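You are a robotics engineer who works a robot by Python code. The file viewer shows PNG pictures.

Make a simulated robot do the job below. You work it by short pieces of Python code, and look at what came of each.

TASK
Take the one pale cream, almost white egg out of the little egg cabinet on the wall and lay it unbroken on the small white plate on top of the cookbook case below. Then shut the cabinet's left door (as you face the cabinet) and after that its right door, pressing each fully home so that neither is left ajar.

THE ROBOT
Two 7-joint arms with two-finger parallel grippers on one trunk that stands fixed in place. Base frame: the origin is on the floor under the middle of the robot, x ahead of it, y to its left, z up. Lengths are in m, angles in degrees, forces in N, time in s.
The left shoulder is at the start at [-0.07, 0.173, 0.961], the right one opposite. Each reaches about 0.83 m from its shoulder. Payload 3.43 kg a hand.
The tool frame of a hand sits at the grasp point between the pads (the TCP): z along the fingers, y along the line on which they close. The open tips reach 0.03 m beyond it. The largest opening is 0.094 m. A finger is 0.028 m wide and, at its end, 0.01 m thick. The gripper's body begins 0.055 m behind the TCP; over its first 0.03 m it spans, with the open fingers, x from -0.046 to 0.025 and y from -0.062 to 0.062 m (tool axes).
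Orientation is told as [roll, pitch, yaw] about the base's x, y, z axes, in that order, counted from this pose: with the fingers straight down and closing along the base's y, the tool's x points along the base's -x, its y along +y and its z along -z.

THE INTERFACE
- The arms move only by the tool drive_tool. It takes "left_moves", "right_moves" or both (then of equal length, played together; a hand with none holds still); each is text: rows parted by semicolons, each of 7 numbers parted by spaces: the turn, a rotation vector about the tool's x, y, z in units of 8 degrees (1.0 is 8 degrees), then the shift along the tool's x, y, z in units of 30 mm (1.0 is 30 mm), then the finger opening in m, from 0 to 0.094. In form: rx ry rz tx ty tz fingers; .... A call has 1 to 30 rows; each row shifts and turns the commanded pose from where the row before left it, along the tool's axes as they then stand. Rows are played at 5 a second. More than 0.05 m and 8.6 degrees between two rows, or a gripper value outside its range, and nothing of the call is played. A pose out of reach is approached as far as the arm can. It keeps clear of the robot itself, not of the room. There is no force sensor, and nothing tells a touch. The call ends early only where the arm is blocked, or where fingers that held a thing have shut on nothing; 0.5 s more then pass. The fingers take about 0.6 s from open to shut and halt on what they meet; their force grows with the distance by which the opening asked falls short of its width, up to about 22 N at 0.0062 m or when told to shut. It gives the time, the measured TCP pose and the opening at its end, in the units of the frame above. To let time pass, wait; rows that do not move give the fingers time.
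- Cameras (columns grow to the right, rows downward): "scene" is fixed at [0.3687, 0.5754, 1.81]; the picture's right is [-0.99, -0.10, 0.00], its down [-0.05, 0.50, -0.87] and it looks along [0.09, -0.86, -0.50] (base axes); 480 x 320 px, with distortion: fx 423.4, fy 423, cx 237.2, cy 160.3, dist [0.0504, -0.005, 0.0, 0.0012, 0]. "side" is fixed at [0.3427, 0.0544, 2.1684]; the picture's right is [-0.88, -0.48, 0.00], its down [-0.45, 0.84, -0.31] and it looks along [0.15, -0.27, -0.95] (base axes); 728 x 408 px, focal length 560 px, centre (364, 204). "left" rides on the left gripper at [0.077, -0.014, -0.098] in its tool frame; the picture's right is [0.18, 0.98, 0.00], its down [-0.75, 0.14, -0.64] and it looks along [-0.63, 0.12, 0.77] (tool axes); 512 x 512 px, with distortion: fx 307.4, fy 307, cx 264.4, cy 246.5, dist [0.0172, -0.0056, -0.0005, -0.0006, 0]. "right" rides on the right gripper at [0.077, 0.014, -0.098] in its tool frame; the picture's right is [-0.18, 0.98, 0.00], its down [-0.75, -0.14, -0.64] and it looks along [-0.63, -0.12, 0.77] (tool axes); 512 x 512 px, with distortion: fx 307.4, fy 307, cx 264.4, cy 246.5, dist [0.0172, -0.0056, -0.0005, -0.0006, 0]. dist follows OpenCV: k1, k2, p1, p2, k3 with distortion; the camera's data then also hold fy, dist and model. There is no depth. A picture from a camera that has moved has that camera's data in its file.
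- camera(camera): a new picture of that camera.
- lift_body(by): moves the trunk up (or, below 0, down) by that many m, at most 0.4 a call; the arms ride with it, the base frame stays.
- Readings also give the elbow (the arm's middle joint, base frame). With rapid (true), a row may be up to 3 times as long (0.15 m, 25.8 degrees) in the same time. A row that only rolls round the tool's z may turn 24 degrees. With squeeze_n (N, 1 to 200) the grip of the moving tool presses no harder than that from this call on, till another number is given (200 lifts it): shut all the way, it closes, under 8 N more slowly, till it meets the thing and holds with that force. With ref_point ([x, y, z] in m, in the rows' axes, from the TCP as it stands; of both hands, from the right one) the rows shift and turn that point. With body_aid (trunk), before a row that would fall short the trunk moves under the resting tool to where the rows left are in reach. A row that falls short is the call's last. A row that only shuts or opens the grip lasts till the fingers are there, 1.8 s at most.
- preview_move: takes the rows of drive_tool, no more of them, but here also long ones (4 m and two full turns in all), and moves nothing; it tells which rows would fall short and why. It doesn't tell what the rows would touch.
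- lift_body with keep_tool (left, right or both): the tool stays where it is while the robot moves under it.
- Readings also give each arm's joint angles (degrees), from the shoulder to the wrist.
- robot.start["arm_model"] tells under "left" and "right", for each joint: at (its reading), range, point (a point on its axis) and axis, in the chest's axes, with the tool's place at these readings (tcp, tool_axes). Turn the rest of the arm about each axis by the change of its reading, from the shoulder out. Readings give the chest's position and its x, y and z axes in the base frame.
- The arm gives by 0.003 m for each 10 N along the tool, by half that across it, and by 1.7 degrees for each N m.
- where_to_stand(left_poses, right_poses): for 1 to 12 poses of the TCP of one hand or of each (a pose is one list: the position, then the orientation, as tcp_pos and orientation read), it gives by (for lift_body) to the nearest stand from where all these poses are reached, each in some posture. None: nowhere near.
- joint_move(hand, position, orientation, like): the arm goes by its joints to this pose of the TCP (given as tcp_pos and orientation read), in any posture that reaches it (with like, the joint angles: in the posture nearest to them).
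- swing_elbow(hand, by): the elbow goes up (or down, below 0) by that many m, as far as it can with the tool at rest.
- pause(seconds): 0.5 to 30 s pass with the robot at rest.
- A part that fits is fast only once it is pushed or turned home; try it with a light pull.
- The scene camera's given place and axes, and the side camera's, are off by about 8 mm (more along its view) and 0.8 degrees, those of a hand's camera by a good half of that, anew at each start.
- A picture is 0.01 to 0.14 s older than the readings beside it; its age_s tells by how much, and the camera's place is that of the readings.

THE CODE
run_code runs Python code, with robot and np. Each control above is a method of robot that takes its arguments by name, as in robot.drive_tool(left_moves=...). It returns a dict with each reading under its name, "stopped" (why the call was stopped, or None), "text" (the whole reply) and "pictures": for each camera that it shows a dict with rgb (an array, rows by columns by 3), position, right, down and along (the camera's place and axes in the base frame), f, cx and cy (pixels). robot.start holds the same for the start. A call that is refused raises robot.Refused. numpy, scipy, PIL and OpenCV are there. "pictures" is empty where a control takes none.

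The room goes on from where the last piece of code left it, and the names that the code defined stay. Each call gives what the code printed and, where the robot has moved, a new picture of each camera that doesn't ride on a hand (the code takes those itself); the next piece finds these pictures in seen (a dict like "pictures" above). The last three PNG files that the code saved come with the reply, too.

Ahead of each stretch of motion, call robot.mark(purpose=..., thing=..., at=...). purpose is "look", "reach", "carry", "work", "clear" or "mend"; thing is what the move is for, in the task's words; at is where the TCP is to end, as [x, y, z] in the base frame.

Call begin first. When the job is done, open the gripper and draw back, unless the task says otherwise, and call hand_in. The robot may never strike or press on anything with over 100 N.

Request:
begin()

```text
The code runs in /workdir/runs/start0.
clock: 0.0
left_tcp_pos: [0.2965, 0.1725, 1.2011]
left_orientation: [0.0, 0.0, 0.0]
left_width: 0.094
left_joint angles: [-26.0, 7.7, 6.1, 57.9, -25.3, 114.5, 19.7]
left_elbow: [0.0501, 0.2458, 1.2509]
right_tcp_pos: [0.2854, -0.1743, 1.2004]
right_orientation: [0.0, -0.1, -0.1]
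right_width: 0.0941
right_joint angles: [1.9, 6.6, 39.9, 61.3, -28.9, 115.2, 24.1]
right_elbow: [0.0444, -0.2621, 1.2494]
trunk travel left (down, up): [-0.239, 0.096]
chest position: [-0.1003, -0.0002, 0.9658]
chest axes: [[0.9857, 0.0, -0.1685], [0.0, 1.0, 0.0], [0.1685, 0.0, 0.9857]]
at 0 s; pictures: scene, side
```

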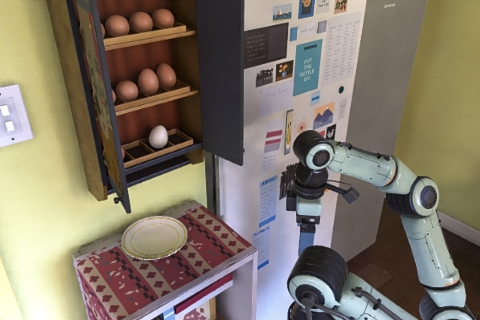

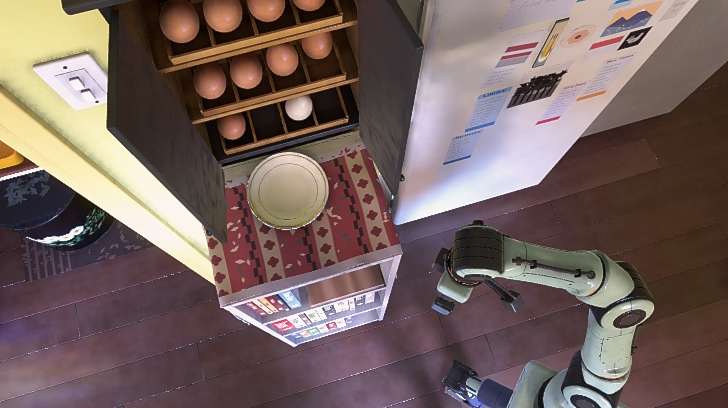

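```python
import numpy as np, cv2
from PIL import Image
print(robot.start.keys())
print(robot.start['arm_model'])
P0={}
for c in ['scene','side','left','right']:
    r=robot.camera(camera=c)
    p=r['pictures'][c]; P0[c]=p
    print(c,{k:v for k,v in p.items() if k!='rgb'})
def save(p,name,s=2,box=None):
    im=Image.fromarray(np.array(p['rgb']).astype(np.uint8))
    if box: im=im.crop(box)
    im.resize((int(im.width*s),int(im.height*s)),Image.BICUBIC).save(name)
save(P0['scene'],'scene.png',3);save(P0['side'],'side.png',2)
Image.fromarray(np.hstack([P0['left']['rgb'],P0['right']['rgb']])).save('hands.png')
```

```text
dict_keys(['stopped', 'text', 'clock', 'left_tcp_pos', 'left_orientation', 'left_width', 'left_joint angles', 'left_elbow', 'right_tcp_pos', 'right_orientation', 'right_width', 'right_joint angles', 'right_elbow', 'trunk travel left (down, up)', 'chest position', 'chest axes', 'pictures', 'arm_model'])
{'left': {'at': [-26.01, 7.7, 6.1, 57.85, -25.31, 114.51, 19.71], 'range': [[-129.0, 129.0], [-84.0, 118.0], [-147.0, 147.0], [2.0, 147.0], [-164.0, 164.0], [-115.0, 115.0], [-172.0, 172.0]], 'point': [[0.03, 0.1192, -0.1485], [0.03, 0.1734, 0.0], [0.0416, 0.201, 0.092], [0.0986, 0.246, 0.3086], [0.1601, 0.2356, 0.3888], [0.3168, 0.1735, 0.5008], [0.3286, 0.1735, 0.4318]], 'axis': [[0.0, 0.3429, 0.9394], [0.4385, 0.8443, -0.3082], [-0.1204, -0.2846, -0.9511], [0.5307, 0.7912, -0.304], [-0.7744, 0.3068, -0.5533], [0.3324, 0.9414, 0.0568], [-0.1685, 0.0, 0.9857]], 'slides': [False, False, False, False, False, False, False], 'tcp': [0.3514, 0.1735, 0.2987], 'tool_axes': [[-0.9857, -0.0001, -0.1685], [-0.0001, 1.0, 0.0], [0.1685, 0.0, -0.9857]]}, 'right': {'at': [1.89, 6.58, 39.87, 61.35, -28.87, 115.16, 24.14], 'range': [[-129.0, 129.0], [-84.0, 118.0], [-147.0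, 147.0], [2.0, 147.0], [-164.0, 164.0], [-115.0, 115.0], [-172.0, 172.0]], 'point': [[0.03, -0.1192, -0.1485], [0.03, -0.1734, 0.0], [0.0411, -0.2067, 0.0901], [0.0947, -0.2628, 0.305], [0.1556, -0.2488, 0.3851], [0.3058, -0.1741, 0.4984], [0.3177, -0.174, 0.4294]], 'axis': [[0.0, 0.3429, -0.9394], [0.0329, 0.9389, 0.3427], [0.1145, -0.3442, 0.9319], [-0.6112, 0.7151, 0.3392], [0.7421, 0.3689, 0.5596], [-0.4024, 0.9129, -0.0681], [0.1696, 0.0013, -0.9855]], 'slides': [False, False, False, False, False, False, False], 'tcp': [0.3406, -0.1738, 0.2964], 'tool_axes': [[-0.9855, 0.0009, -0.1696], [0.0007, 1.0, 0.0014], [0.1696, 0.0013, -0.9855]]}}
scene {'position': array([0.3687, 0.5754, 1.81  ]), 'right': array([-0.9947, -0.1032,  0.    ]), 'down': array([-0.0517,  0.4981, -0.8656]), 'along': array([ 0.0893, -0.861 , -0.5008]), 'f': 423.4, 'cx': 237.2, 'cy': 160.3, 'fy': 423.0, 'dist': array([ 0.0504, -0.005 ,  0.    ,  0.0012,  0.    ]), 'model': 'radial', 'age_s': 0.044}
side {'position': array([0.3427, 0.0544, 2.1684]), 'right': array([-0.8791, -0.4766,  0.    ]), 'down': array([-0.4537,  0.8369, -0.3061]), 'along': array([ 0.1459, -0.2691, -0.952 ]), 'f': 560.5, 'cx': 364.0, 'cy': 204.0, 'age_s': 0.03}
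left {'position': array([0.22  , 0.1593, 1.2981]), 'right': array([-1.852e-01,  9.827e-01,  6.000e-04]), 'down': array([0.7545, 0.1417, 0.6408]), 'along': array([ 0.6296,  0.1191, -0.7677]), 'f': 307.4, 'cx': 264.4, 'cy': 246.5, 'fy': 307.0, 'dist': array([ 0.0172, -0.0056, -0.0005, -0.0006,  0.    ]), 'model': 'radial', 'age_s': 0.027}
right {'position': array([ 0.2077, -0.1594,  1.2969]), 'right': array([0.1847, 0.9827, 0.0029]), 'down': array([ 0.7527, -0.1434,  0.6426]), 'along': array([ 0.6319, -0.1166, -0.7662]), 'f': 307.4, 'cx': 264.4, 'cy': 246.5, 'fy': 307.0, 'dist': array([ 0.0172, -0.0056, -0.0005, -0.0006,  0.    ]), 'model': 'radial', 'age_s': 0.042}
at 0 s; pictures: scene.png, side.png, hands.png
```

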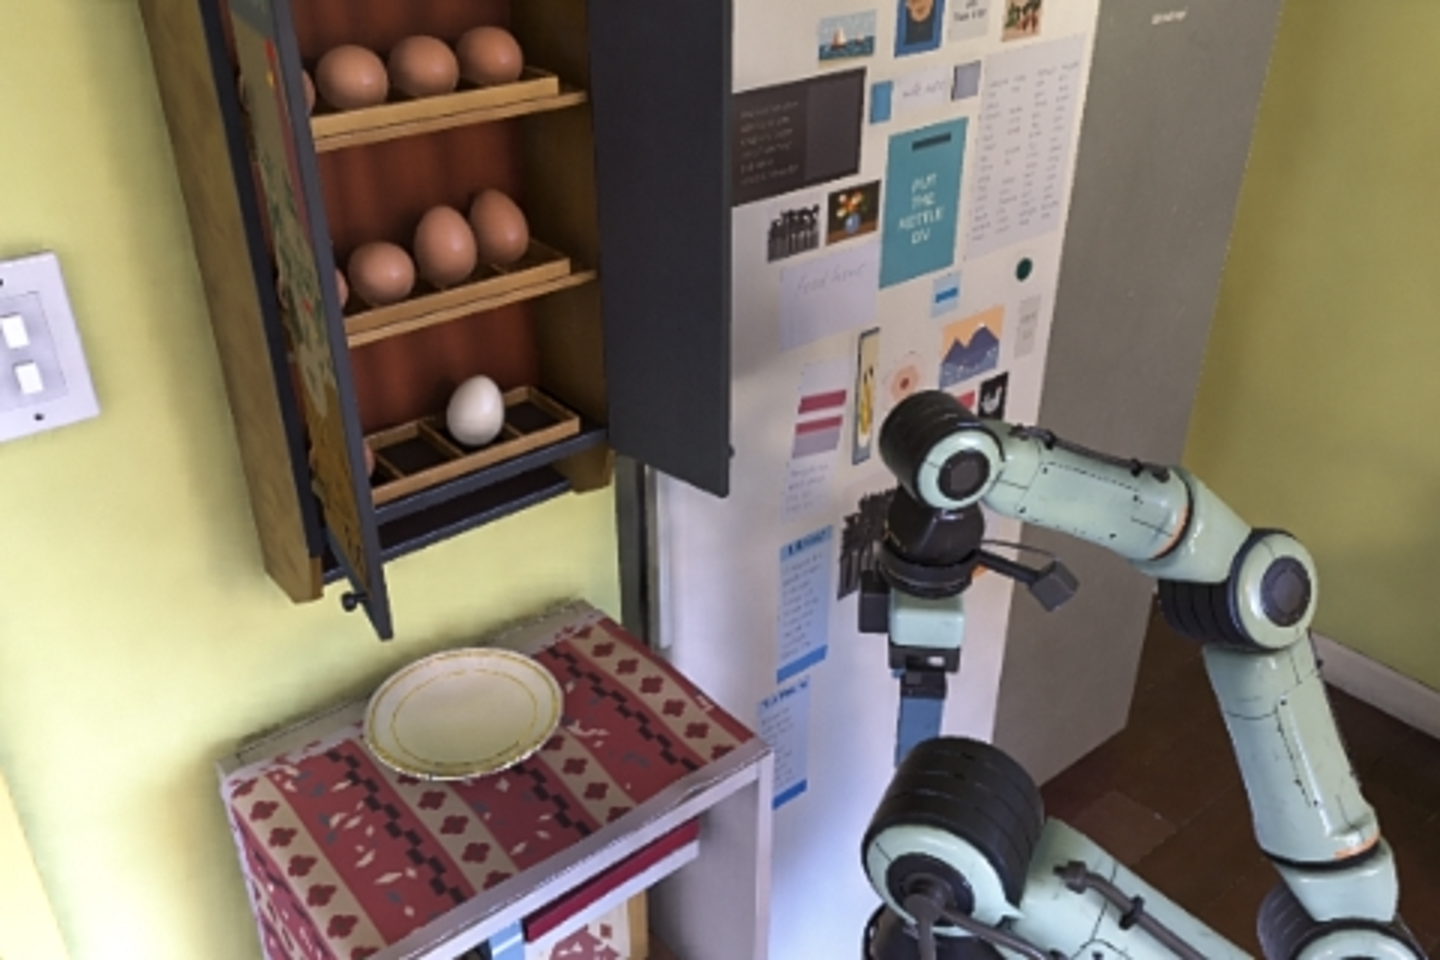

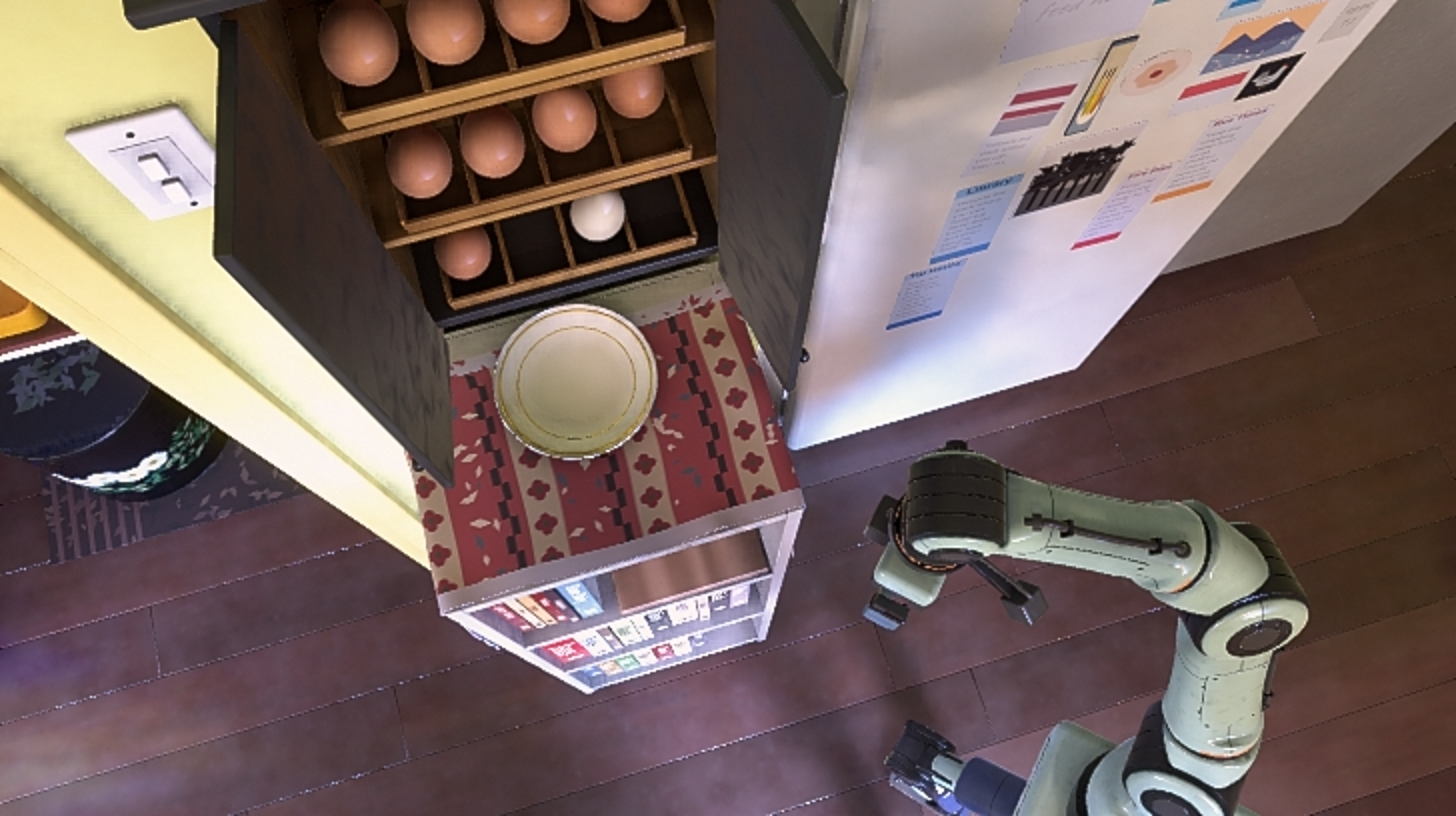

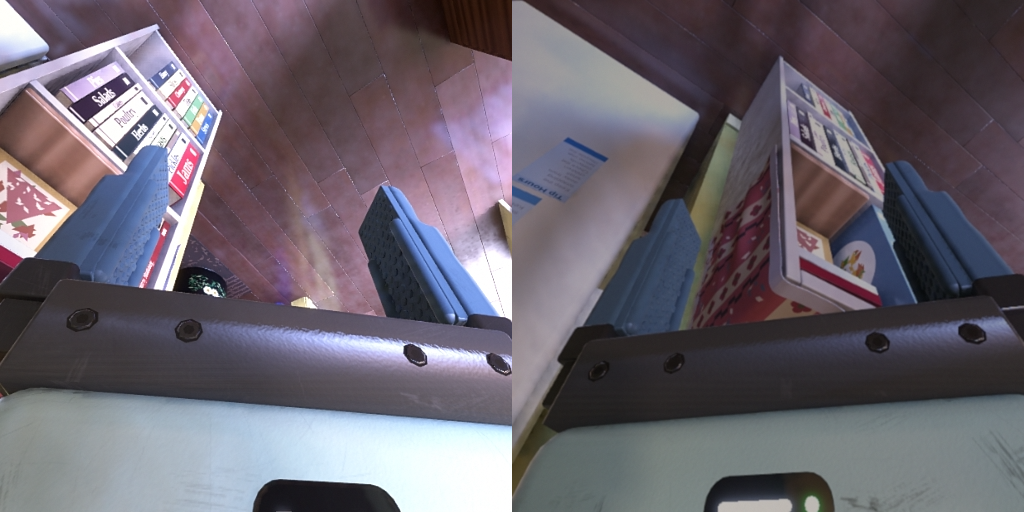

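```python
from PIL import ImageDraw
def ray(p,u,v):
    K=np.array([[p['f'],0,p['cx']],[0,p.get('fy',p['f']),p['cy']],[0,0,1]])
    d=np.array(p.get('dist',np.zeros(5)),float)
    x,y=cv2.undistortPoints(np.array([[[u,v]]],float),K,d)[0,0]
    r=x*np.array(p['right'])+y*np.array(p['down'])+np.array(p['along'])
    return np.array(p['position']),r/np.linalg.norm(r)
def proj(p,X):
    X=np.atleast_2d(X)-np.array(p['position'])
    c=np.stack([X@p['right'],X@p['down'],X@p['along']],1)
    K=np.array([[p['f'],0,p['cx']],[0,p.get('fy',p['f']),p['cy']],[0,0,1]])
    d=np.array(p.get('dist',np.zeros(5)),float)
    return cv2.projectPoints(c,np.zeros(3),np.zeros(3),K,d)[0].reshape(-1,2)
def tri(obs):
    A=np.zeros((3,3));b=np.zeros(3);rs=[]
    for p,u,v in obs:
        o,r=ray(p,u,v);M=np.eye(3)-np.outer(r,r);A+=M;b+=M@o;rs.append((o,M))
    X=np.linalg.solve(A,b)
    return X,[float(np.linalg.norm(M@(X-o))) for o,M in rs]
def onz(p,u,v,z):
    o,r=ray(p,u,v);return o+r*(z-o[2])/r[2]
def crop(p,name,box,s,step=10,gamma=1.0,pts=None):
    a=np.array(p['rgb']).astype(float)/255
    im=Image.fromarray((255*a**gamma).astype(np.uint8)).crop(box)
    im=im.resize((int(im.width*s),int(im.height*s)),Image.BICUBIC)
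    d=ImageDraw.Draw(im)
    for x in range((box[0]//step+1)*step,box[2],step):
        X=(x-box[0]+.5)*s; d.line([X,0,X,8],fill=(0,255,255)); d.text((X-8,9),str(x),fill=(0,255,255))
        for y in range((box[1]//step+1)*step,box[3],step):
            Y=(y-box[1]+.5)*s; d.ellipse([X-.7,Y-.7,X+.7,Y+.7],fill=(0,255,255))
    for y in range((box[1]//step+1)*step,box[3],step):
        Y=(y-box[1]+.5)*s; d.line([0,Y,8,Y],fill=(0,255,255)); d.text((10,Y-5),str(y),fill=(0,255,255))
    if pts is not None:
        for u,v in pts:
            X=(u-box[0]+.5)*s;Y=(v-box[1]+.5)*s; d.ellipse([X-2,Y-2,X+2,Y+2],fill=(0,255,0))
    im.save(name)
crop(P0['scene'],'a.png',(60,0,270,230),5,gamma=.7)
crop(P0['side'],'b.png',(90,0,440,320),4,step=20,gamma=.7)
crop(P0['scene'],'c.png',(60,180,280,320),6,gamma=.9)
```

```text
at 0 s; pictures: a.png, b.png, c.png
```

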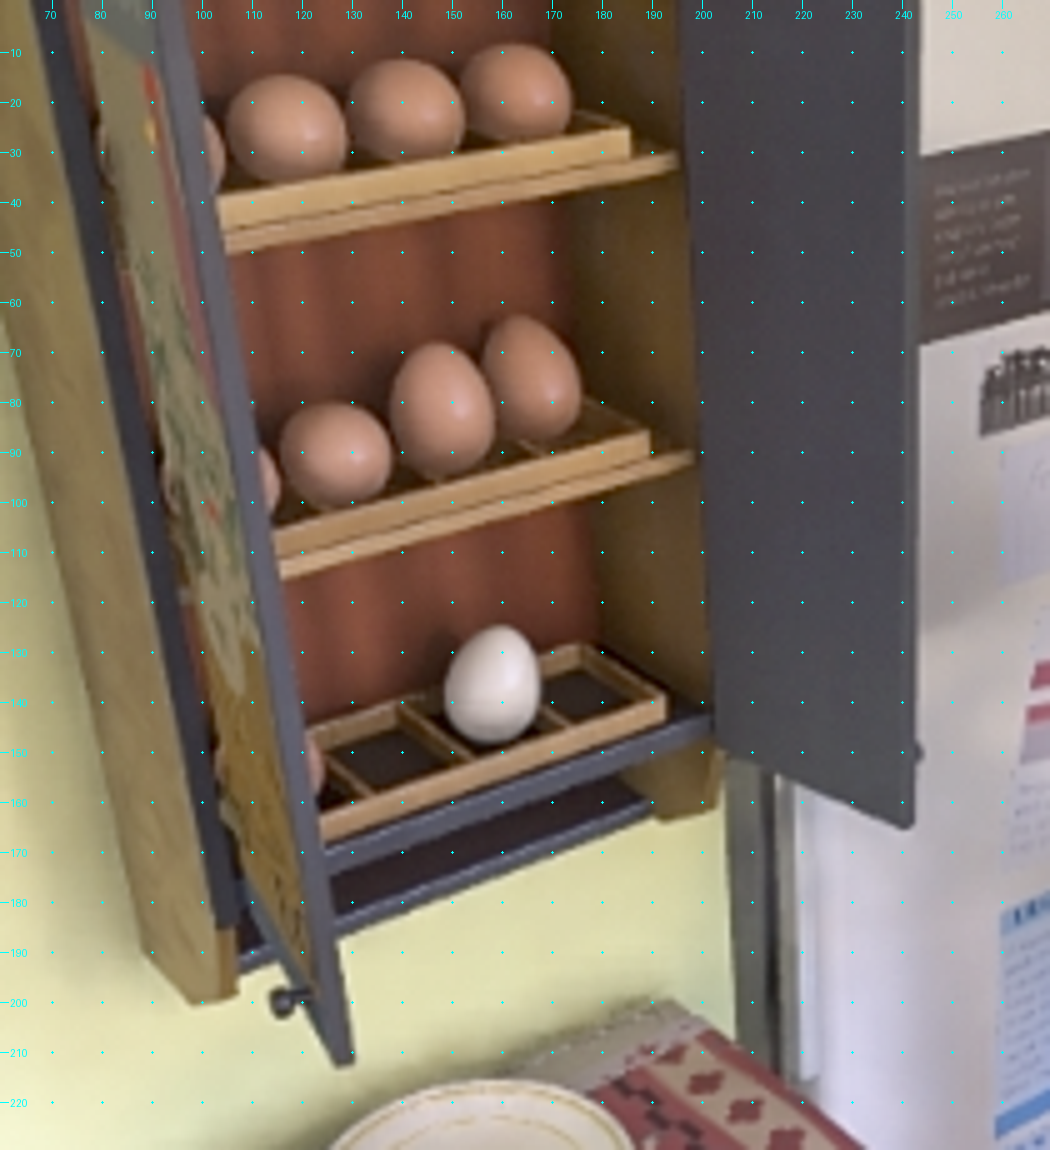

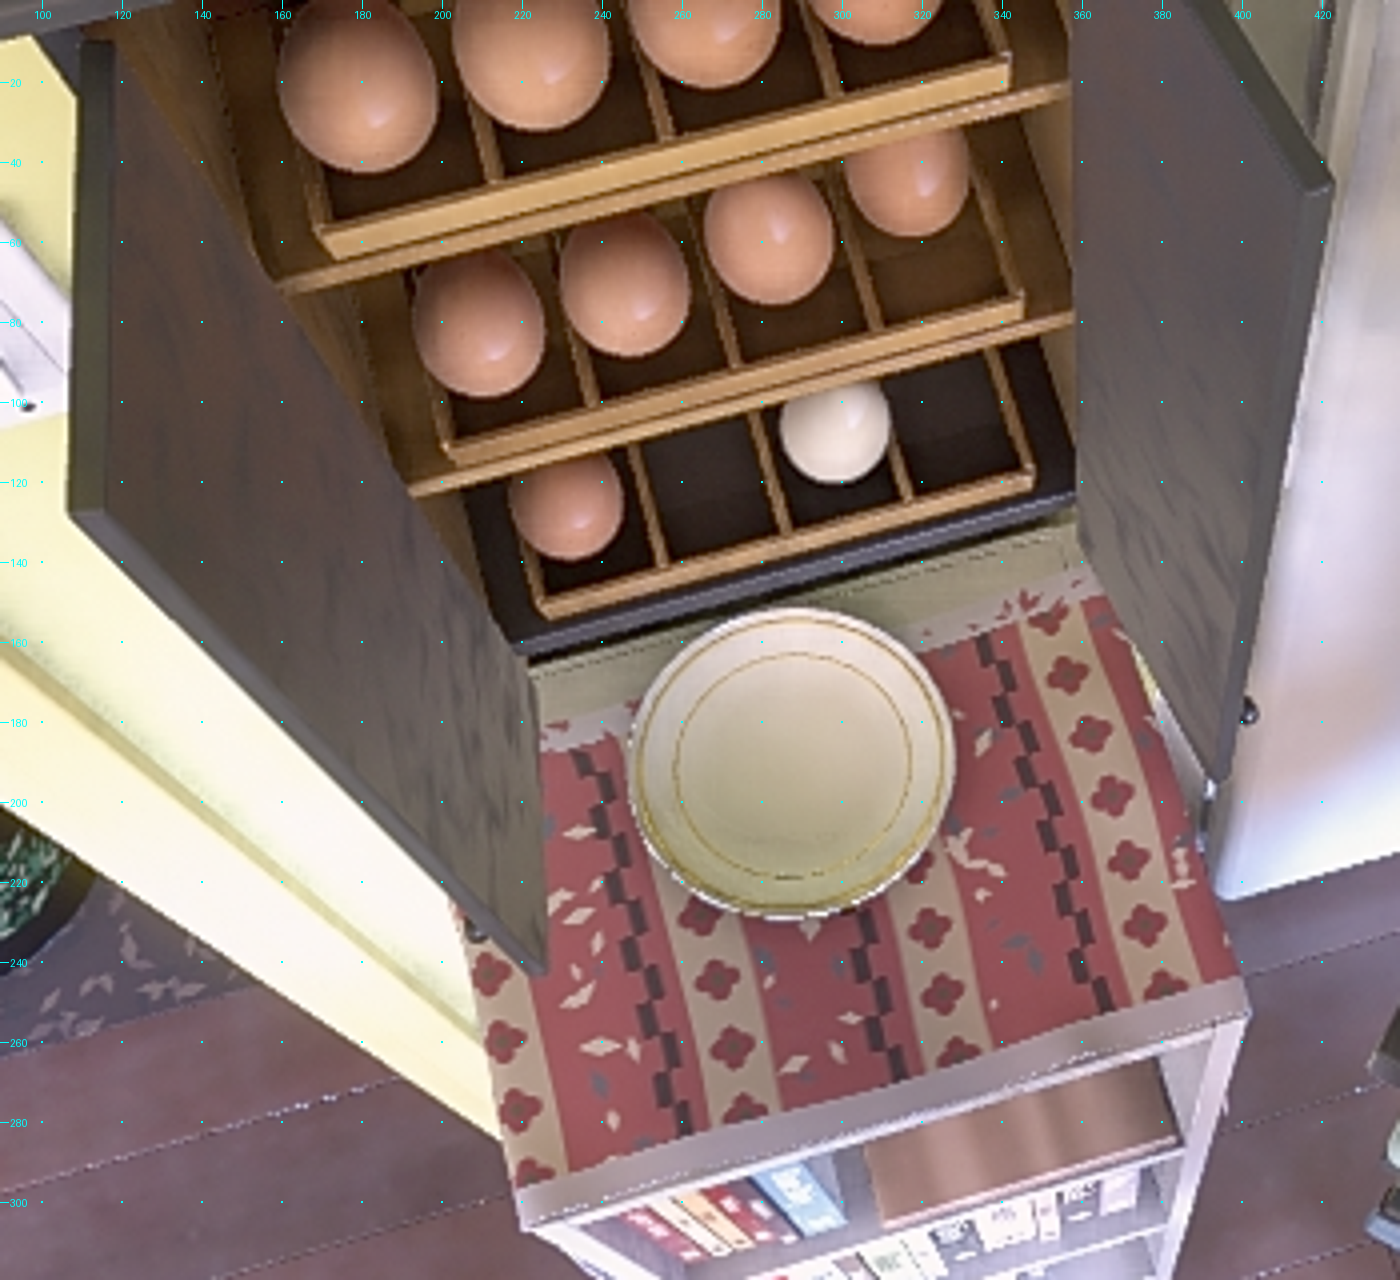

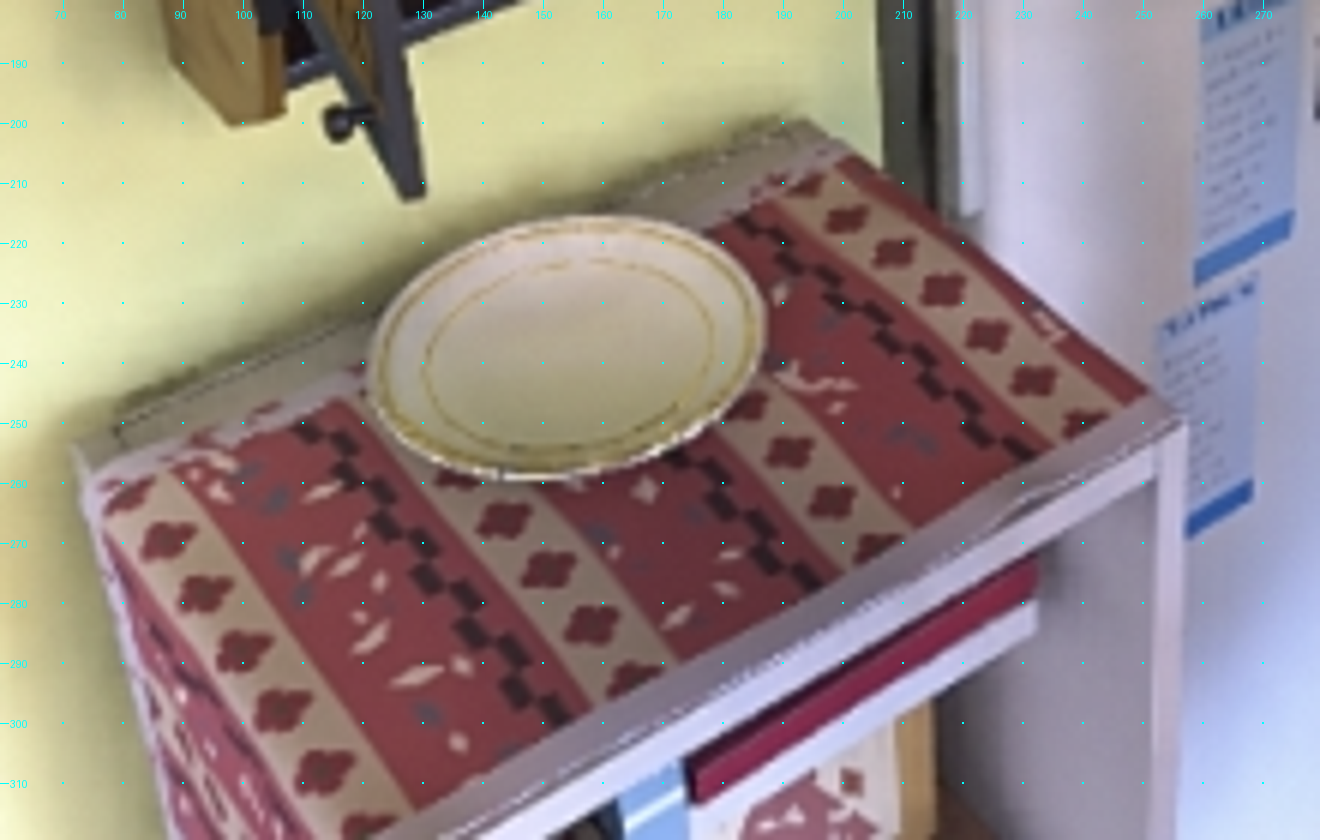

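```python
np.set_printoptions(precision=4,suppress=True)
A=lambda x,y:(60+x/5-.5,y/5-.5)
B=lambda x,y:(90+x/4-.5,y/4-.5)
C=lambda x,y:(60+x/6-.5,180+y/6-.5)
M={'egg':(A(493,686),B(835,428)),
'tray0 FR top':(A(664,696),B(1031,471)),
'tray1 FR top':(A(648,431),B(1022,295)),
'tray2 FR top':(A(629,128),B(1009,61)),
'tray0 div2 front':(A(478,762),B(787,536)),
'tray0 div1 front':(A(373,799),B(664,569)),
'tray0 div3 front':(A(572,729),B(910,503)),
'Ldoor bottom outer':(A(344,1064),B(538,973)),
'Rdoor bottom outer':(A(908,828),B(1215,780)),
'Lknob':(A(283,1002),B(475,932)),
'plate':(C(567,347),B(792,763)),
'case FR':(C(1185,420),B(1249,1014)),
'flower1':(C(847,219),B(1067,676)),
'flower2':(C(1033,381),B(1145,925)),
'flower3':(C(592,625),B(732,1048)),
'flower4':(C(832,503),B(943,994)),
'flower5':(C(326,773),B(521,1110)),
'shelf1 R':(A(692,452),B(1073,313)),
'shelf2 R':(A(677,153),B(1068,84)),
'shelf0 R':(A(712,715),B(1076,493)),
}
T={}
for k,(a,b) in M.items():
    X,e=tri([(P0['scene'],*a),(P0['side'],*b)]);T[k]=X;print(k,X,np.round(e,4))
```

```text
egg [ 0.6347 -0.2629  1.3733] [0.0018 0.0018]
tray0 FR top [ 0.5618 -0.2897  1.3585] [0.002 0.002]
tray1 FR top [ 0.5625 -0.2924  1.4869] [0.0019 0.0019]
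tray2 FR top [ 0.5627 -0.2932  1.6148] [0.002 0.002]
tray0 div2 front [ 0.6319 -0.2189  1.3583] [0.001 0.001]
tray0 div1 front [ 0.6678 -0.1838  1.3574] [0.0013 0.0013]
tray0 div3 front [ 0.5974 -0.2548  1.3575] [0.0019 0.0019]
Ldoor bottom outer [ 0.629  -0.0239  1.3396] [0.0016 0.0016]
Rdoor bottom outer [ 0.4397 -0.2159  1.3379] [0.0025 0.0025]
Lknob [ 0.6482 -0.0234  1.3662] [0.0011 0.0011]
plate [ 0.6471 -0.1904  1.1382] [0.0021 0.0021]
case FR [ 0.3969 -0.189   1.1239] [0.004 0.004]
flower1 [ 0.5534 -0.2977  1.1275] [0.0021 0.0021]
flower2 [ 0.4599 -0.2036  1.1255] [0.003 0.003]
flower3 [ 0.6017 -0.057   1.128 ] [0.002 0.002]
flower4 [ 0.528  -0.1276  1.1256] [0.0025 0.0025]
flower5 [0.6723 0.0154 1.1287] [0.0014 0.0014]
shelf1 R [ 0.5461 -0.3007  1.4751] [0.0009 0.0009]
shelf2 R [ 0.5464 -0.3013  1.6039] [0.0007 0.0007]
shelf0 R [ 0.5422 -0.2945  1.3474] [0.0002 0.0002]
at 0 s; pictures: none, as the robot has not moved
```

```python
from scipy.spatial.transform import Rotation as Rot, Slerp
nA=np.array([1,-1,0])/2**.5; nB=np.array([1,1,0])/2**.5; nZ=np.array([0,0,1.])
def W(a,b,z): return a*nA+b*nB+z*nZ
def Cb(X): X=np.array(X); return np.stack([X@nA,X@nB,X@nZ],-1)
for k in T: print(k,Cb(T[k]))
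R0=np.diag([-1.,1,-1])
def o2R(o): return Rot.from_euler('xyz',o,degrees=True).as_matrix()@R0
def R2o(R): return Rot.from_matrix(R@R0.T).as_euler('xyz',degrees=True)
def Rt(yaw,down,roll=0):
    # fingers point along heading yaw, 'down' degrees under the level; camera below
    return Rot.from_euler('z',yaw,degrees=True).as_matrix()@Rot.from_euler('y',-(90-down),degrees=True).as_matrix()@R0@Rot.from_euler('z',roll,degrees=True).as_matrix()
def pose(p,R): return [float(v) for v in list(p)+list(R2o(R))]
for yaw in [-45,-35,-25,-15]:
  for dn in [-10,1,10,20]:
    r=robot.where_to_stand(right_poses=[pose(T['egg']+[0,0,.004],Rt(yaw,dn))])
    print(yaw,dn,r['text'].replace('\n',' | '))
for yaw in [-45,-25,0]:
  for dn in [30,45,60,70]:
    r=robot.where_to_stand(right_poses=[pose(W(.58,.323,1.155),Rt(yaw,dn))])
    print('plate',yaw,dn,r['text'].replace('\n',' | '))
```

```text
egg [0.6347 0.2629 1.3733]
tray0 FR top [0.6021 0.1924 1.3585]
tray1 FR top [0.6045 0.191  1.4869]
tray2 FR top [0.6052 0.1906 1.6148]
tray0 div2 front [0.6016 0.292  1.3583]
tray0 div1 front [0.6022 0.3422 1.3574]
tray0 div3 front [0.6026 0.2422 1.3575]
Ldoor bottom outer [0.4616 0.4278 1.3396]
Rdoor bottom outer [0.4636 0.1583 1.3379]
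Lknob [0.475  0.4418 1.3662]
plate [0.5922 0.3229 1.1382]
case FR [0.4143 0.147  1.1239]
flower1 [0.6018 0.1808 1.1275]
flower2 [0.4692 0.1812 1.1255]
flower3 [0.4657 0.3852 1.128 ]
flower4 [0.4636 0.2832 1.1256]
flower5 [0.4646 0.4863 1.1287]
shelf1 R [0.5988 0.1735 1.4751]
shelf2 R [0.5994 0.1733 1.6039]
shelf0 R [0.5916 0.1751 1.3474]
-45 -10 by: None
-45 1 by: None
-45 10 by: None
-45 20 by: None
-35 -10 by: None
-35 1 by: None
-35 10 by: None
-35 20 by: None
-25 -10 by: None
-25 1 by: None
-25 10 by: None
-25 20 by: None
-15 -10 by: None
-15 1 by: None
-15 10 by: None
-15 20 by: None
plate -45 30 by: None
plate -45 45 by: None
plate -45 60 by: None
plate -45 70 by: None
plate -25 30 by: None
plate -25 45 by: None
plate -25 60 by: None
plate -25 70 by: None
plate 0 30 by: None
plate 0 45 by: None
plate 0 60 by: None
plate 0 70 by: None
at 0 s; pictures: scene, side
```

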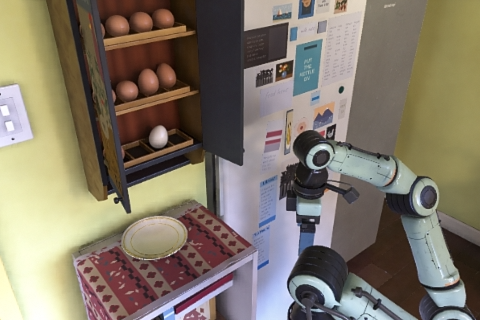

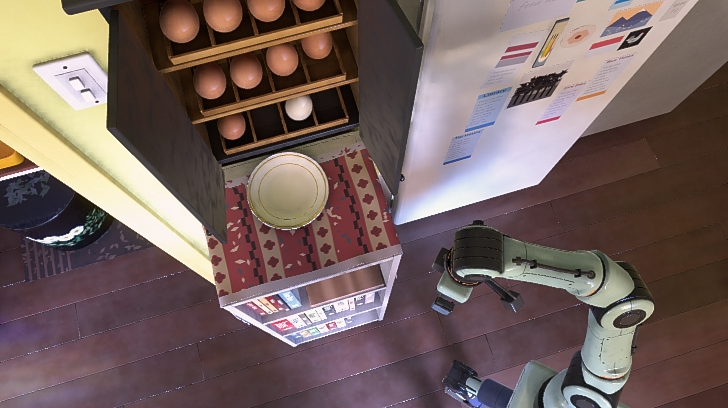

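```python
def wts(hand,ps):
    r=robot.where_to_stand(**{hand+'_poses':ps}); return r.get('by'),r['text']
print(robot.where_to_stand(right_poses=[[0.2854,-0.1743,1.2004,0,0,0]]))
for hand in ['right','left']:
  for a in [.45,.5,.55,.58,.6,.62,.635]:
    print(hand,a,[ (yaw,roll,wts(hand,[pose(W(a,.263,1.377),Rt(yaw,1,roll))])[0]) for yaw in (-45,-25) for roll in (0,180)])
```

```text
{'stopped': None, 'text': 'by: 0.0', 'by': 0.0, 'pictures': {}}
right 0.45 [(-45, 0, None), (-45, 180, None), (-25, 0, 0.0), (-25, 180, 0.0)]
right 0.5 [(-45, 0, None), (-45, 180, None), (-25, 0, None), (-25, 180, None)]
right 0.55 [(-45, 0, None), (-45, 180, None), (-25, 0, None), (-25, 180, None)]
right 0.58 [(-45, 0, None), (-45, 180, None), (-25, 0, None), (-25, 180, None)]
right 0.6 [(-45, 0, None), (-45, 180, None), (-25, 0, None), (-25, 180, None)]
right 0.62 [(-45, 0, None), (-45, 180, None), (-25, 0, None), (-25, 180, None)]
right 0.635 [(-45, 0, None), (-45, 180, None), (-25, 0, None), (-25, 180, None)]
left 0.45 [(-45, 0, None), (-45, 180, None), (-25, 0, None), (-25, 180, None)]
left 0.5 [(-45, 0, None), (-45, 180, None), (-25, 0, None), (-25, 180, None)]
left 0.55 [(-45, 0, None), (-45, 180, None), (-25, 0, None), (-25, 180, None)]
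left 0.58 [(-45, 0, None), (-45, 180, None), (-25, 0, None), (-25, 180, None)]
left 0.6 [(-45, 0, None), (-45, 180, None), (-25, 0, None), (-25, 180, None)]
left 0.62 [(-45, 0, None), (-45, 180, None), (-25, 0, None), (-25, 180, None)]
left 0.635 [(-45, 0, None), (-45, 180, None), (-25, 0, None), (-25, 180, None)]
at 0 s; pictures: scene, side
```

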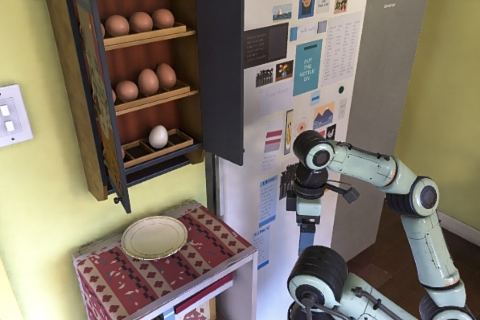

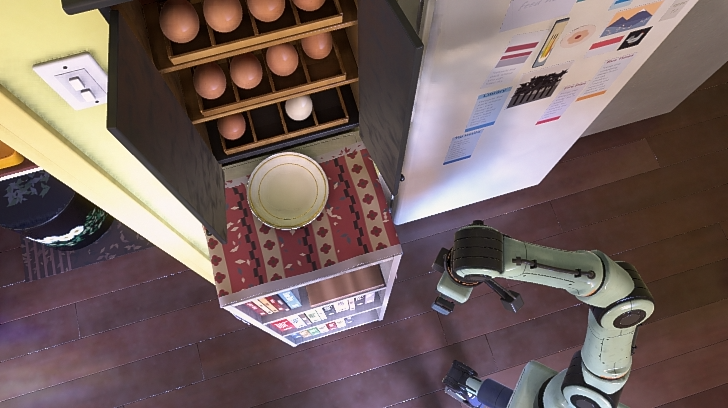

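```python
S=dict(robot.start)
def cur(hand): return np.array(S[hand+'_tcp_pos'],float),o2R(S[hand+'_orientation'])
def rows_from(p0,Ra,path):
    out=[]
    for p,R,w in path:
        rv=Rot.from_matrix(Ra.T@R).as_rotvec(degrees=True)/8
        t=Ra.T@(p-p0)/.03
        out.append(' '.join('%.4f'%v for v in list(rv)+list(t))+' %.4f'%w)
        p0,Ra=p,R
    return '; '.join(out)
def line(p0,Ra,p1,Rb,w0,w1,n):
    sl=Slerp([0,1],Rot.from_matrix([Ra,Rb]))
    return [(p0+(p1-p0)*s,sl(s).as_matrix(),w0+(w1-w0)*s) for s in np.arange(1,n+1)/n]
for hand in ['right','left']:
    p,R=cur(hand)
    path=line(p,R,W(.42,.263,1.377),Rt(-45,1),.094,.07,14)+line(W(.42,.263,1.377),Rt(-45,1),W(.635,.263,1.377),Rt(-45,1),.07,.07,10)
    r=robot.preview_move(**{hand+'_moves':rows_from(p,R,path)})
    print(r)
```

```text
{'stopped': None, 'text': 'right hand would fall short: row 15, 16, 17, 18, 19, 20, 21, 22, 23, 24 (row 15: the arm is stretched; short by 0.01 m and 0.0 degrees; no clear posture reaches the last pose from here; with body_aid the robot looks for a place from which the rows are in reach)', 'right hand would fall short': 'row 15, 16, 17, 18, 19, 20, 21, 22, 23, 24 (row 15: the arm is stretched; short by 0.01 m and 0.0 degrees; no clear posture reaches the last pose from here; with body_aid the robot looks for a place from which the rows are in reach)', 'pictures': {}}
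{'stopped': None, 'text': 'left hand would fall short: row 16, 17, 18, 19, 20, 21, 22, 23, 24 (row 16: the arm is stretched; short by 0.009 m and 0.0 degrees; no clear posture reaches the last pose from here; with body_aid the robot looks for a place from which the rows are in reach)', 'left hand would fall short': 'row 16, 17, 18, 19, 20, 21, 22, 23, 24 (row 16: the arm is stretched; short by 0.009 m and 0.0 degrees; no clear posture reaches the last pose from here; with body_aid the robot looks for a place from which the rows are in reach)', 'pictures': {}}
at 0 s; pictures: scene, side
```

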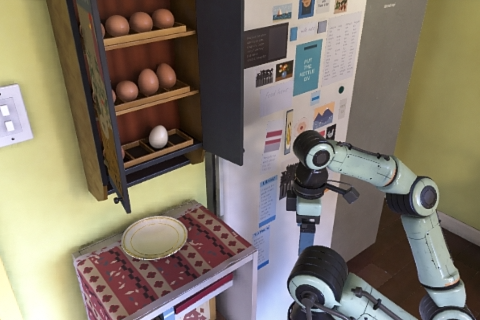

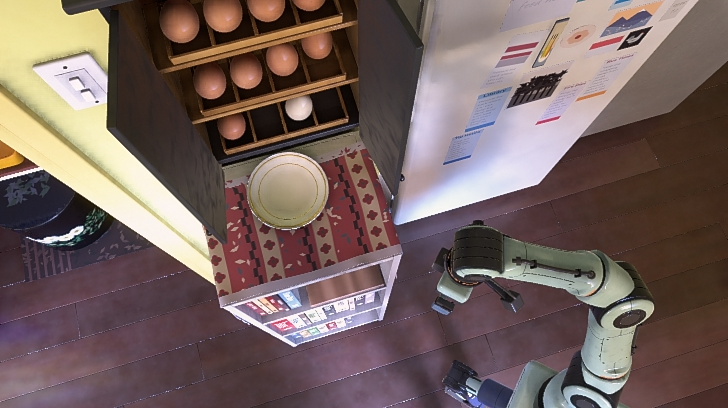

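```python
import time
t0=time.time()
for z in [.7,.96,1.1,1.2,1.3,1.38,1.45,1.55]:
    out=[]
    for x in np.arange(.1,.85,.05):
        w=np.array([x,-.173,z]); d=w-np.array([-.07,-.173,.961]); el=np.degrees(np.arctan2(d[2],d[0]))
        R=Rt(0,-el+30)
        out.append((round(float(x),2),wts('right',[pose(w+R[:,2]*.205,R)])[0]))
    print(z,out,time.time()-t0)
```

```text
0.7 [(0.1, 0.0), (0.15, 0.0), (0.2, 0.0), (0.25, 0.0), (0.3, 0.0), (0.35, 0.0), (0.4, -0.2), (0.45, -0.2), (0.5, -0.2), (0.55, None), (0.6, None), (0.65, None), (0.7, None), (0.75, None), (0.8, None)] 2.507469415664673
0.96 [(0.1, -0.2), (0.15, -0.1), (0.2, 0.0), (0.25, 0.0), (0.3, 0.0), (0.35, 0.0), (0.4, 0.0), (0.45, 0.0), (0.5, 0.0), (0.55, None), (0.6, None), (0.65, None), (0.7, None), (0.75, None), (0.8, None)] 5.408552408218384
1.1 [(0.1, -0.1), (0.15, 0.0), (0.2, 0.0), (0.25, 0.0), (0.3, 0.0), (0.35, 0.0), (0.4, 0.0), (0.45, 0.0), (0.5, 0.0), (0.55, None), (0.6, None), (0.65, None), (0.7, None), (0.75, None), (0.8, None)] 8.090428113937378
1.2 [(0.1, 0.0), (0.15, 0.0), (0.2, 0.0), (0.25, 0.0), (0.3, 0.0), (0.35, 0.0), (0.4, 0.0), (0.45, 0.0), (0.5, None), (0.55, None), (0.6, None), (0.65, None), (0.7, None), (0.75, None), (0.8, None)] 10.86160135269165
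1.3 [(0.1, 0.0), (0.15, 0.0), (0.2, 0.0), (0.25, 0.0), (0.3, 0.0), (0.35, 0.0), (0.4, 0.0), (0.45, None), (0.5, None), (0.55, None), (0.6, None), (0.65, None), (0.7, None), (0.75, None), (0.8, None)] 13.537075757980347
1.38 [(0.1, 0.0), (0.15, 0.0), (0.2, 0.0), (0.25, 0.0), (0.3, 0.0), (0.35, None), (0.4, None), (0.45, None), (0.5, None), (0.55, None), (0.6, None), (0.65, None), (0.7, None), (0.75, None), (0.8, None)] 16.067721843719482
1.45 [(0.1, 0.0), (0.15, 0.0), (0.2, 0.0), (0.25, 0.0), (0.3, None), (0.35, None), (0.4, None), (0.45, None), (0.5, None), (0.55, None), (0.6, None), (0.65, None), (0.7, None), (0.75, None), (0.8, None)] 18.48291540145874
1.55 [(0.1, None), (0.15, None), (0.2, None), (0.25, None), (0.3, None), (0.35, None), (0.4, None), (0.45, None), (0.5, None), (0.55, None), (0.6, None), (0.65, None), (0.7, None), (0.75, None), (0.8, None)] 21.026493549346924
at 0 s; pictures: scene, side
```

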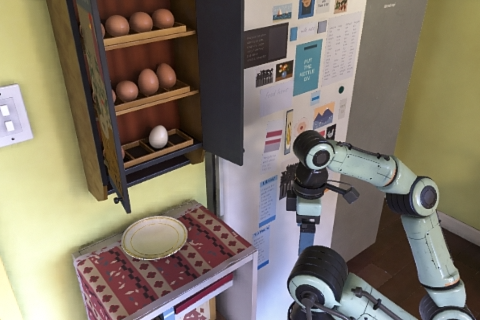

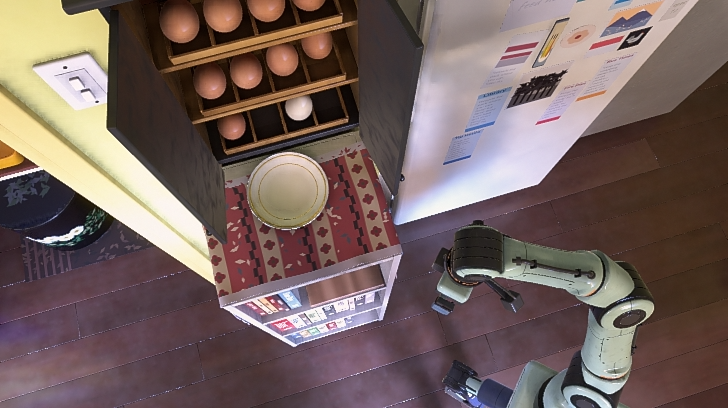

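```python
def upd(r):
    S.update({k:v for k,v in r.items() if k!='pictures'}); print(r['text']); return r
robot.mark(purpose='reach',thing='pale cream egg',at=[float(v) for v in S['right_tcp_pos']])
r=upd(robot.lift_body(by=0.096,keep_tool='both'))
```

```text
clock: 2.3
left_tcp_pos: [0.2972, 0.174, 1.2006]
left_orientation: [0.0, 0.0, 0.0]
left_width: 0.094
left_joint angles: [-22.8, -2.9, 0.5, 95.6, -20.0, 91.4, 22.8]
left_elbow: [0.0176, 0.2755, 1.3635]
right_tcp_pos: [0.2851, -0.1743, 1.2002]
right_orientation: [0.0, 0.0, -0.1]
right_width: 0.0941
right_joint angles: [10.8, -5.7, 31.6, 97.7, -17.2, 90.3, 20.3]
right_elbow: [0.0021, -0.266, 1.3701]
trunk travel left (down, up): [-0.335, 0.0]
chest position: [-0.0513, 0.0001, 1.0619]
chest axes: [[0.9974, 0.0, -0.0714], [0.0, 1.0, 0.0], [0.0714, 0.0, 0.9974]]
at 2 s; pictures: scene, side
```

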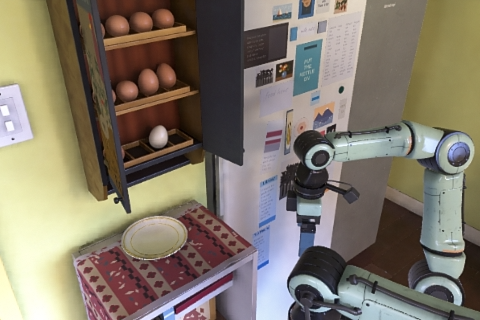

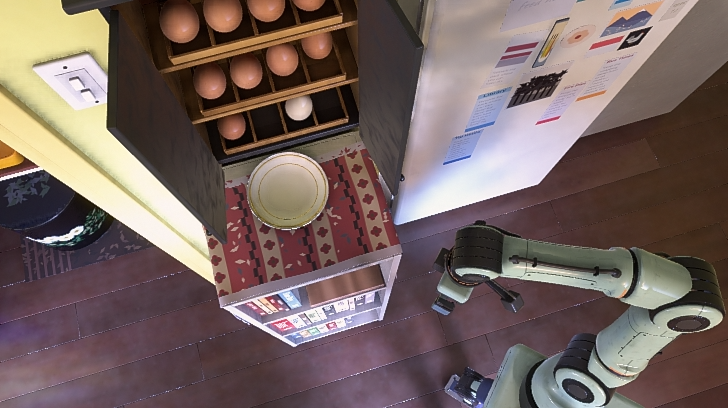

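```python
AM=robot.start['arm_model']
def fk(hand,q,st=None):
    st=st or S; m=AM[hand]; R=np.eye(3); t=np.zeros(3); pts=[];axs=[]
    for i in range(7):
        p=np.array(m['point'][i]); a=np.array(m['axis'][i]); a=a/np.linalg.norm(a)
        pts.append(R@p+t); axs.append(R@a)
        Ri=Rot.from_rotvec(a*np.radians(q[i]-m['at'][i])).as_matrix()
        t=R@(p-Ri@p)+t; R=R@Ri
    Rc=np.array(st['chest axes']).T; pc=np.array(st['chest position'])
    return Rc@(R@np.array(m['tcp'])+t)+pc, Rc@R@np.array(m['tool_axes']).T, np.array(pts)@Rc.T+pc, np.array(axs)@Rc.T
for h in ['left','right']:
    p,R,pts,ax=fk(h,S[h+'_joint angles']); print(p,R2o(R),pts[[1,3,5]])
def ik(hand,p,R,q):
    q=np.array(q,float); rg=np.array(AM[hand]['range'])
    for it in range(80):
        pp,RR,pts,ax=fk(hand,q)
        e=np.r_[p-pp,0.2*Rot.from_matrix(R@RR.T).as_rotvec()]
        if np.linalg.norm(e)<2e-4: break
        J=np.vstack([np.cross(ax,pp-pts).T,0.2*ax.T])
        dq=J.T@np.linalg.solve(J@J.T+1e-4*np.eye(6),e)
        dq*=min(1,.15/np.abs(dq).max())
        q=np.clip(q+np.degrees(dq),rg[:,0],rg[:,1])
    return q,np.linalg.norm(e),pts
from scipy.interpolate import PchipInterpolator
def spline(keys,ts):
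    f=PchipInterpolator(ts,np.array(keys,float)); return f(np.arange(1,ts[-1]+1))
# keys: wrist a,b,z, yaw, down, width
p,R=cur('right'); w0=Cb(p-R[:,2]*.205)
wend=Cb(W(.53,.263,1.383)-Rt(-45,2)[:,2]*.205)
keys=[[*w0,0,90,.094],[.305,.17,1.405,-20,68,.088],[.295,.25,1.40,-38,36,.08],[.305,.263,1.393,-44,12,.076],[*wend,-45,2,.076]]
K=spline(keys,[0,5,10,14,17])
path1=[(W(*k[:3])+Rt(k[3],k[4])[:,2]*.205,Rt(k[3],k[4]),k[5]) for k in K]
ext=line(path1[-1][0],path1[-1][1],W(.62,.263,1.376),Rt(-45,2),.076,.076,4)
q=S['right_joint angles']; pp,RR=p,R
for P_,R_,w in path1+ext:
    q,e,pts=ik('right',P_,R_,q)
    print(Cb(P_),'step %.3f %.1f'%(np.linalg.norm(P_-pp),np.degrees(Rot.from_matrix(RR.T@R_).magnitude())),q.round(0),'%.4f'%e,pts[3].round(3),pts[5].round(3)); pp,RR=P_,R_
print(robot.preview_move(right_moves=rows_from(p,R,path1+ext))['text'])
```

```text
[0.2964 0.1736 1.2004] [-0.0198 -0.0535  0.0116] [[-0.0214  0.1735  1.0598]
 [ 0.018   0.2773  1.3645]
 [ 0.2962  0.1737  1.4055]]
[ 0.2853 -0.1736  1.2004] [ 0.0419 -0.0734 -0.0591] [[-0.0214 -0.1733  1.0598]
 [ 0.0023 -0.2669  1.3694]
 [ 0.285  -0.1738  1.4053]]
[0.3299 0.1061 1.2006] step 0.028 5.4 [ 10.  -2.  34.  96. -20.  88.  28.] 0.0000 [ 0.019 -0.268  1.367] [ 0.295 -0.157  1.405]
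[0.3375 0.1329 1.202 ] step 0.028 5.8 [  8.   1.  36.  94. -25.  85.  36.] 0.0000 [ 0.038 -0.269  1.364] [ 0.305 -0.141  1.405]
[0.3478 0.1581 1.2047] step 0.027 6.0 [  6.   5.  38.  91. -30.  84.  44.] 0.0000 [ 0.056 -0.268  1.36 ] [ 0.316 -0.125  1.405]
[0.3602 0.1814 1.2089] step 0.027 6.2 [  4.   8.  39.  89. -37.  83.  51.] 0.0000 [ 0.074 -0.265  1.356] [ 0.326 -0.11   1.405]
[0.3746 0.2025 1.2149] step 0.026 6.4 [  1.  12.  39.  86. -44.  82.  58.] 0.0000 [ 0.092 -0.261  1.351] [ 0.336 -0.096  1.405]
[0.3911 0.2226 1.2231] step 0.027 6.9 [ -2.  15.  38.  83. -52.  83.  64.] 0.0000 [ 0.109 -0.253  1.346] [ 0.347 -0.081  1.405]
[0.4094 0.2414 1.2339] step 0.028 7.6 [ -6.  19.  37.  79. -60.  84.  69.] 0.0000 [ 0.126 -0.243  1.34 ] [ 0.359 -0.065  1.404]
[0.4277 0.2564 1.2474] step 0.027 7.8 [-10.  22.  35.  75. -69.  85.  73.] 0.0000 [ 0.141 -0.231  1.335] [ 0.37  -0.05   1.403]
[0.4448 0.2663 1.263 ] step 0.025 7.6 [-13.  24.  32.  72. -77.  86.  76.] 0.0000 [ 0.151 -0.219  1.331] [ 0.379 -0.039  1.401]
[0.4596 0.2702 1.2795] step 0.023 7.0 [-15.  26.  30.  70. -83.  86.  77.] 0.0000 [ 0.156 -0.212  1.328] [ 0.385 -0.032  1.4  ]
[0.4735 0.2705 1.2973] step 0.023 6.7 [-16.  27.  28.  69. -89.  86.  79.] 0.0000 [ 0.159 -0.207  1.327] [ 0.389 -0.029  1.398]
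[0.4865 0.2697 1.3163] step 0.023 6.8 [-18.  27.  26.  68. -96.  86.  80.] 0.0000 [ 0.161 -0.203  1.326] [ 0.394 -0.028  1.396]
[0.4973 0.2683 1.3347] step 0.021 6.2 [ -18.   28.   25.   67. -101.   85.   81.] 0.0000 [ 0.163 -0.2    1.325] [ 0.398 -0.028  1.395]
[0.5055 0.2665 1.3504] step 0.018 5.0 [ -19.   28.   23.   67. -106.   84.   81.] 0.0000 [ 0.163 -0.199  1.325] [ 0.402 -0.03   1.393]
[0.513  0.2648 1.3633] step 0.015 4.0 [ -19.   28.   22.   66. -109.   83.   82.] 0.0000 [ 0.164 -0.198  1.325] [ 0.405 -0.033  1.392]
[0.5213 0.2635 1.3744] step 0.014 3.4 [ -19.   28.   21.   65. -112.   82.   82.] 0.0000 [ 0.166 -0.198  1.324] [ 0.41  -0.038  1.391]
[0.53  0.263 1.383] step 0.012 2.6 [ -19.   29.   20.   64. -115.   81.   82.] 0.0000 [ 0.168 -0.198  1.322] [ 0.416 -0.044  1.39 ]
[0.5525 0.263  1.3813] step 0.023 0.0 [ -17.   30.   20.   61. -115.   77.   81.] 0.0000 [ 0.177 -0.199  1.315] [ 0.432 -0.06   1.388]
[0.575  0.263  1.3795] step 0.023 0.0 [ -16.   32.   19.   56. -115.   74.   80.] 0.0000 [ 0.186 -0.199  1.307] [ 0.448 -0.076  1.387]
[0.5975 0.263  1.3778] step 0.023 0.0 [ -14.   35.   19.   51. -115.   71.   78.] 0.0000 [ 0.197 -0.199  1.298] [ 0.464 -0.092  1.385]
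[0.62  0.263 1.376] step 0.023 0.0 [ -13.   38.   19.   45. -114.   68.   75.] 0.0000 [ 0.21  -0.196  1.286] [ 0.479 -0.108  1.383]
every row is in reach
at 2 s; pictures: scene, side
```

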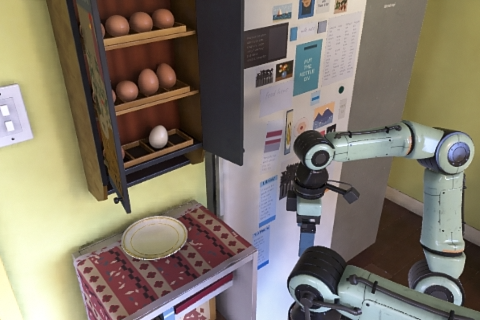

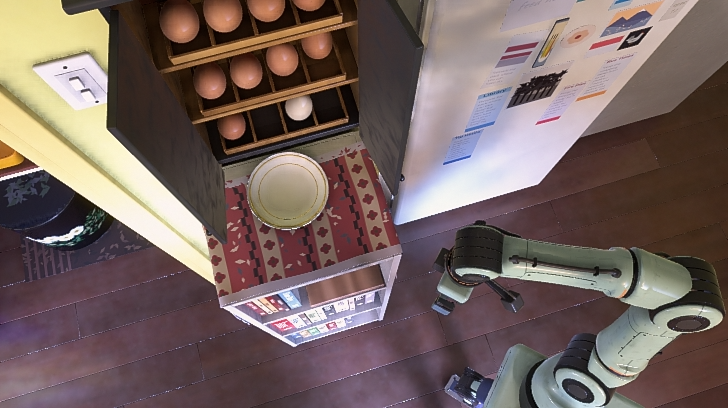

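```python
SN={}
def snap(name,hand='right'):
    d={c:robot.camera(camera=c)['pictures'][c] for c in ['scene','side',hand]}
    d['S']=dict(S); SN[name]=d; return d
snap('s0')
robot.mark(purpose='reach',thing='pale cream egg',at=[float(v) for v in W(.62,.263,1.376)])
p,R=cur('right')
r=upd(robot.drive_tool(right_moves=rows_from(p,R,path1[:10])))
snap('s1')
if r['stopped'] is None and np.linalg.norm(cur('right')[0]-path1[9][0])<.005:
    r=upd(robot.drive_tool(right_moves=rows_from(path1[9][0],path1[9][1],path1[10:])))
    snap('s2'); save(SN['s2']['right'],'b.png',2)
CMD={'right':path1[-1]}
save(SN['s1']['right'],'a.png',2)
print(Cb(cur('right')[0]))
```

```text
clock: 4.8
left_tcp_pos: [0.2975, 0.174, 1.2009]
left_orientation: [0.0, 0.0, 0.0]
left_width: 0.094
left_joint angles: [-22.8, -2.8, 0.5, 95.5, -20.0, 91.5, 22.8]
left_elbow: [0.0192, 0.2774, 1.3631]
right_tcp_pos: [0.5163, -0.1341, 1.28]
right_orientation: [0.1, -53.8, -37.8]
right_width: 0.081
right_joint angles: [-16.5, 25.6, 27.6, 69.7, -81.6, 85.5, 77.0]
right_elbow: [0.1524, -0.2073, 1.3289]
right joints allow a turn about the tool's z of: [90.0, -250.0]
trunk travel left (down, up): [-0.335, 0.0]
chest position: [-0.0512, 0.0001, 1.0619]
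chest axes: [[0.9975, 0.0, -0.0712], [0.0, 1.0, 0.0], [0.0712, 0.0, 0.9975]]
clock: 6.8
left_tcp_pos: [0.2974, 0.174, 1.201]
left_orientation: [0.0, 0.0, 0.0]
left_width: 0.094
left_joint angles: [-22.7, -3.0, 0.5, 96.3, -19.9, 91.1, 22.9]
left_elbow: [0.0179, 0.2769, 1.3639]
right_tcp_pos: [0.561, -0.187, 1.3827]
right_orientation: [-3.7, -88.0, -41.0]
right_width: 0.0783
right_joint angles: [-19.8, 28.0, 18.3, 65.5, -113.7, 80.1, 83.0]
right_elbow: [0.1679, -0.2002, 1.3282]
right joints allow a turn about the tool's z of: [90.0, -250.0]
trunk travel left (down, up): [-0.335, 0.0]
chest position: [-0.0485, 0.0004, 1.0636]
chest axes: [[0.9977, 0.0, -0.0672], [0.0, 1.0, 0.0], [0.0672, 0.0, 0.9977]]
[0.5289 0.2645 1.3827]
at 7 s; pictures: scene, side, b.png, a.png
```

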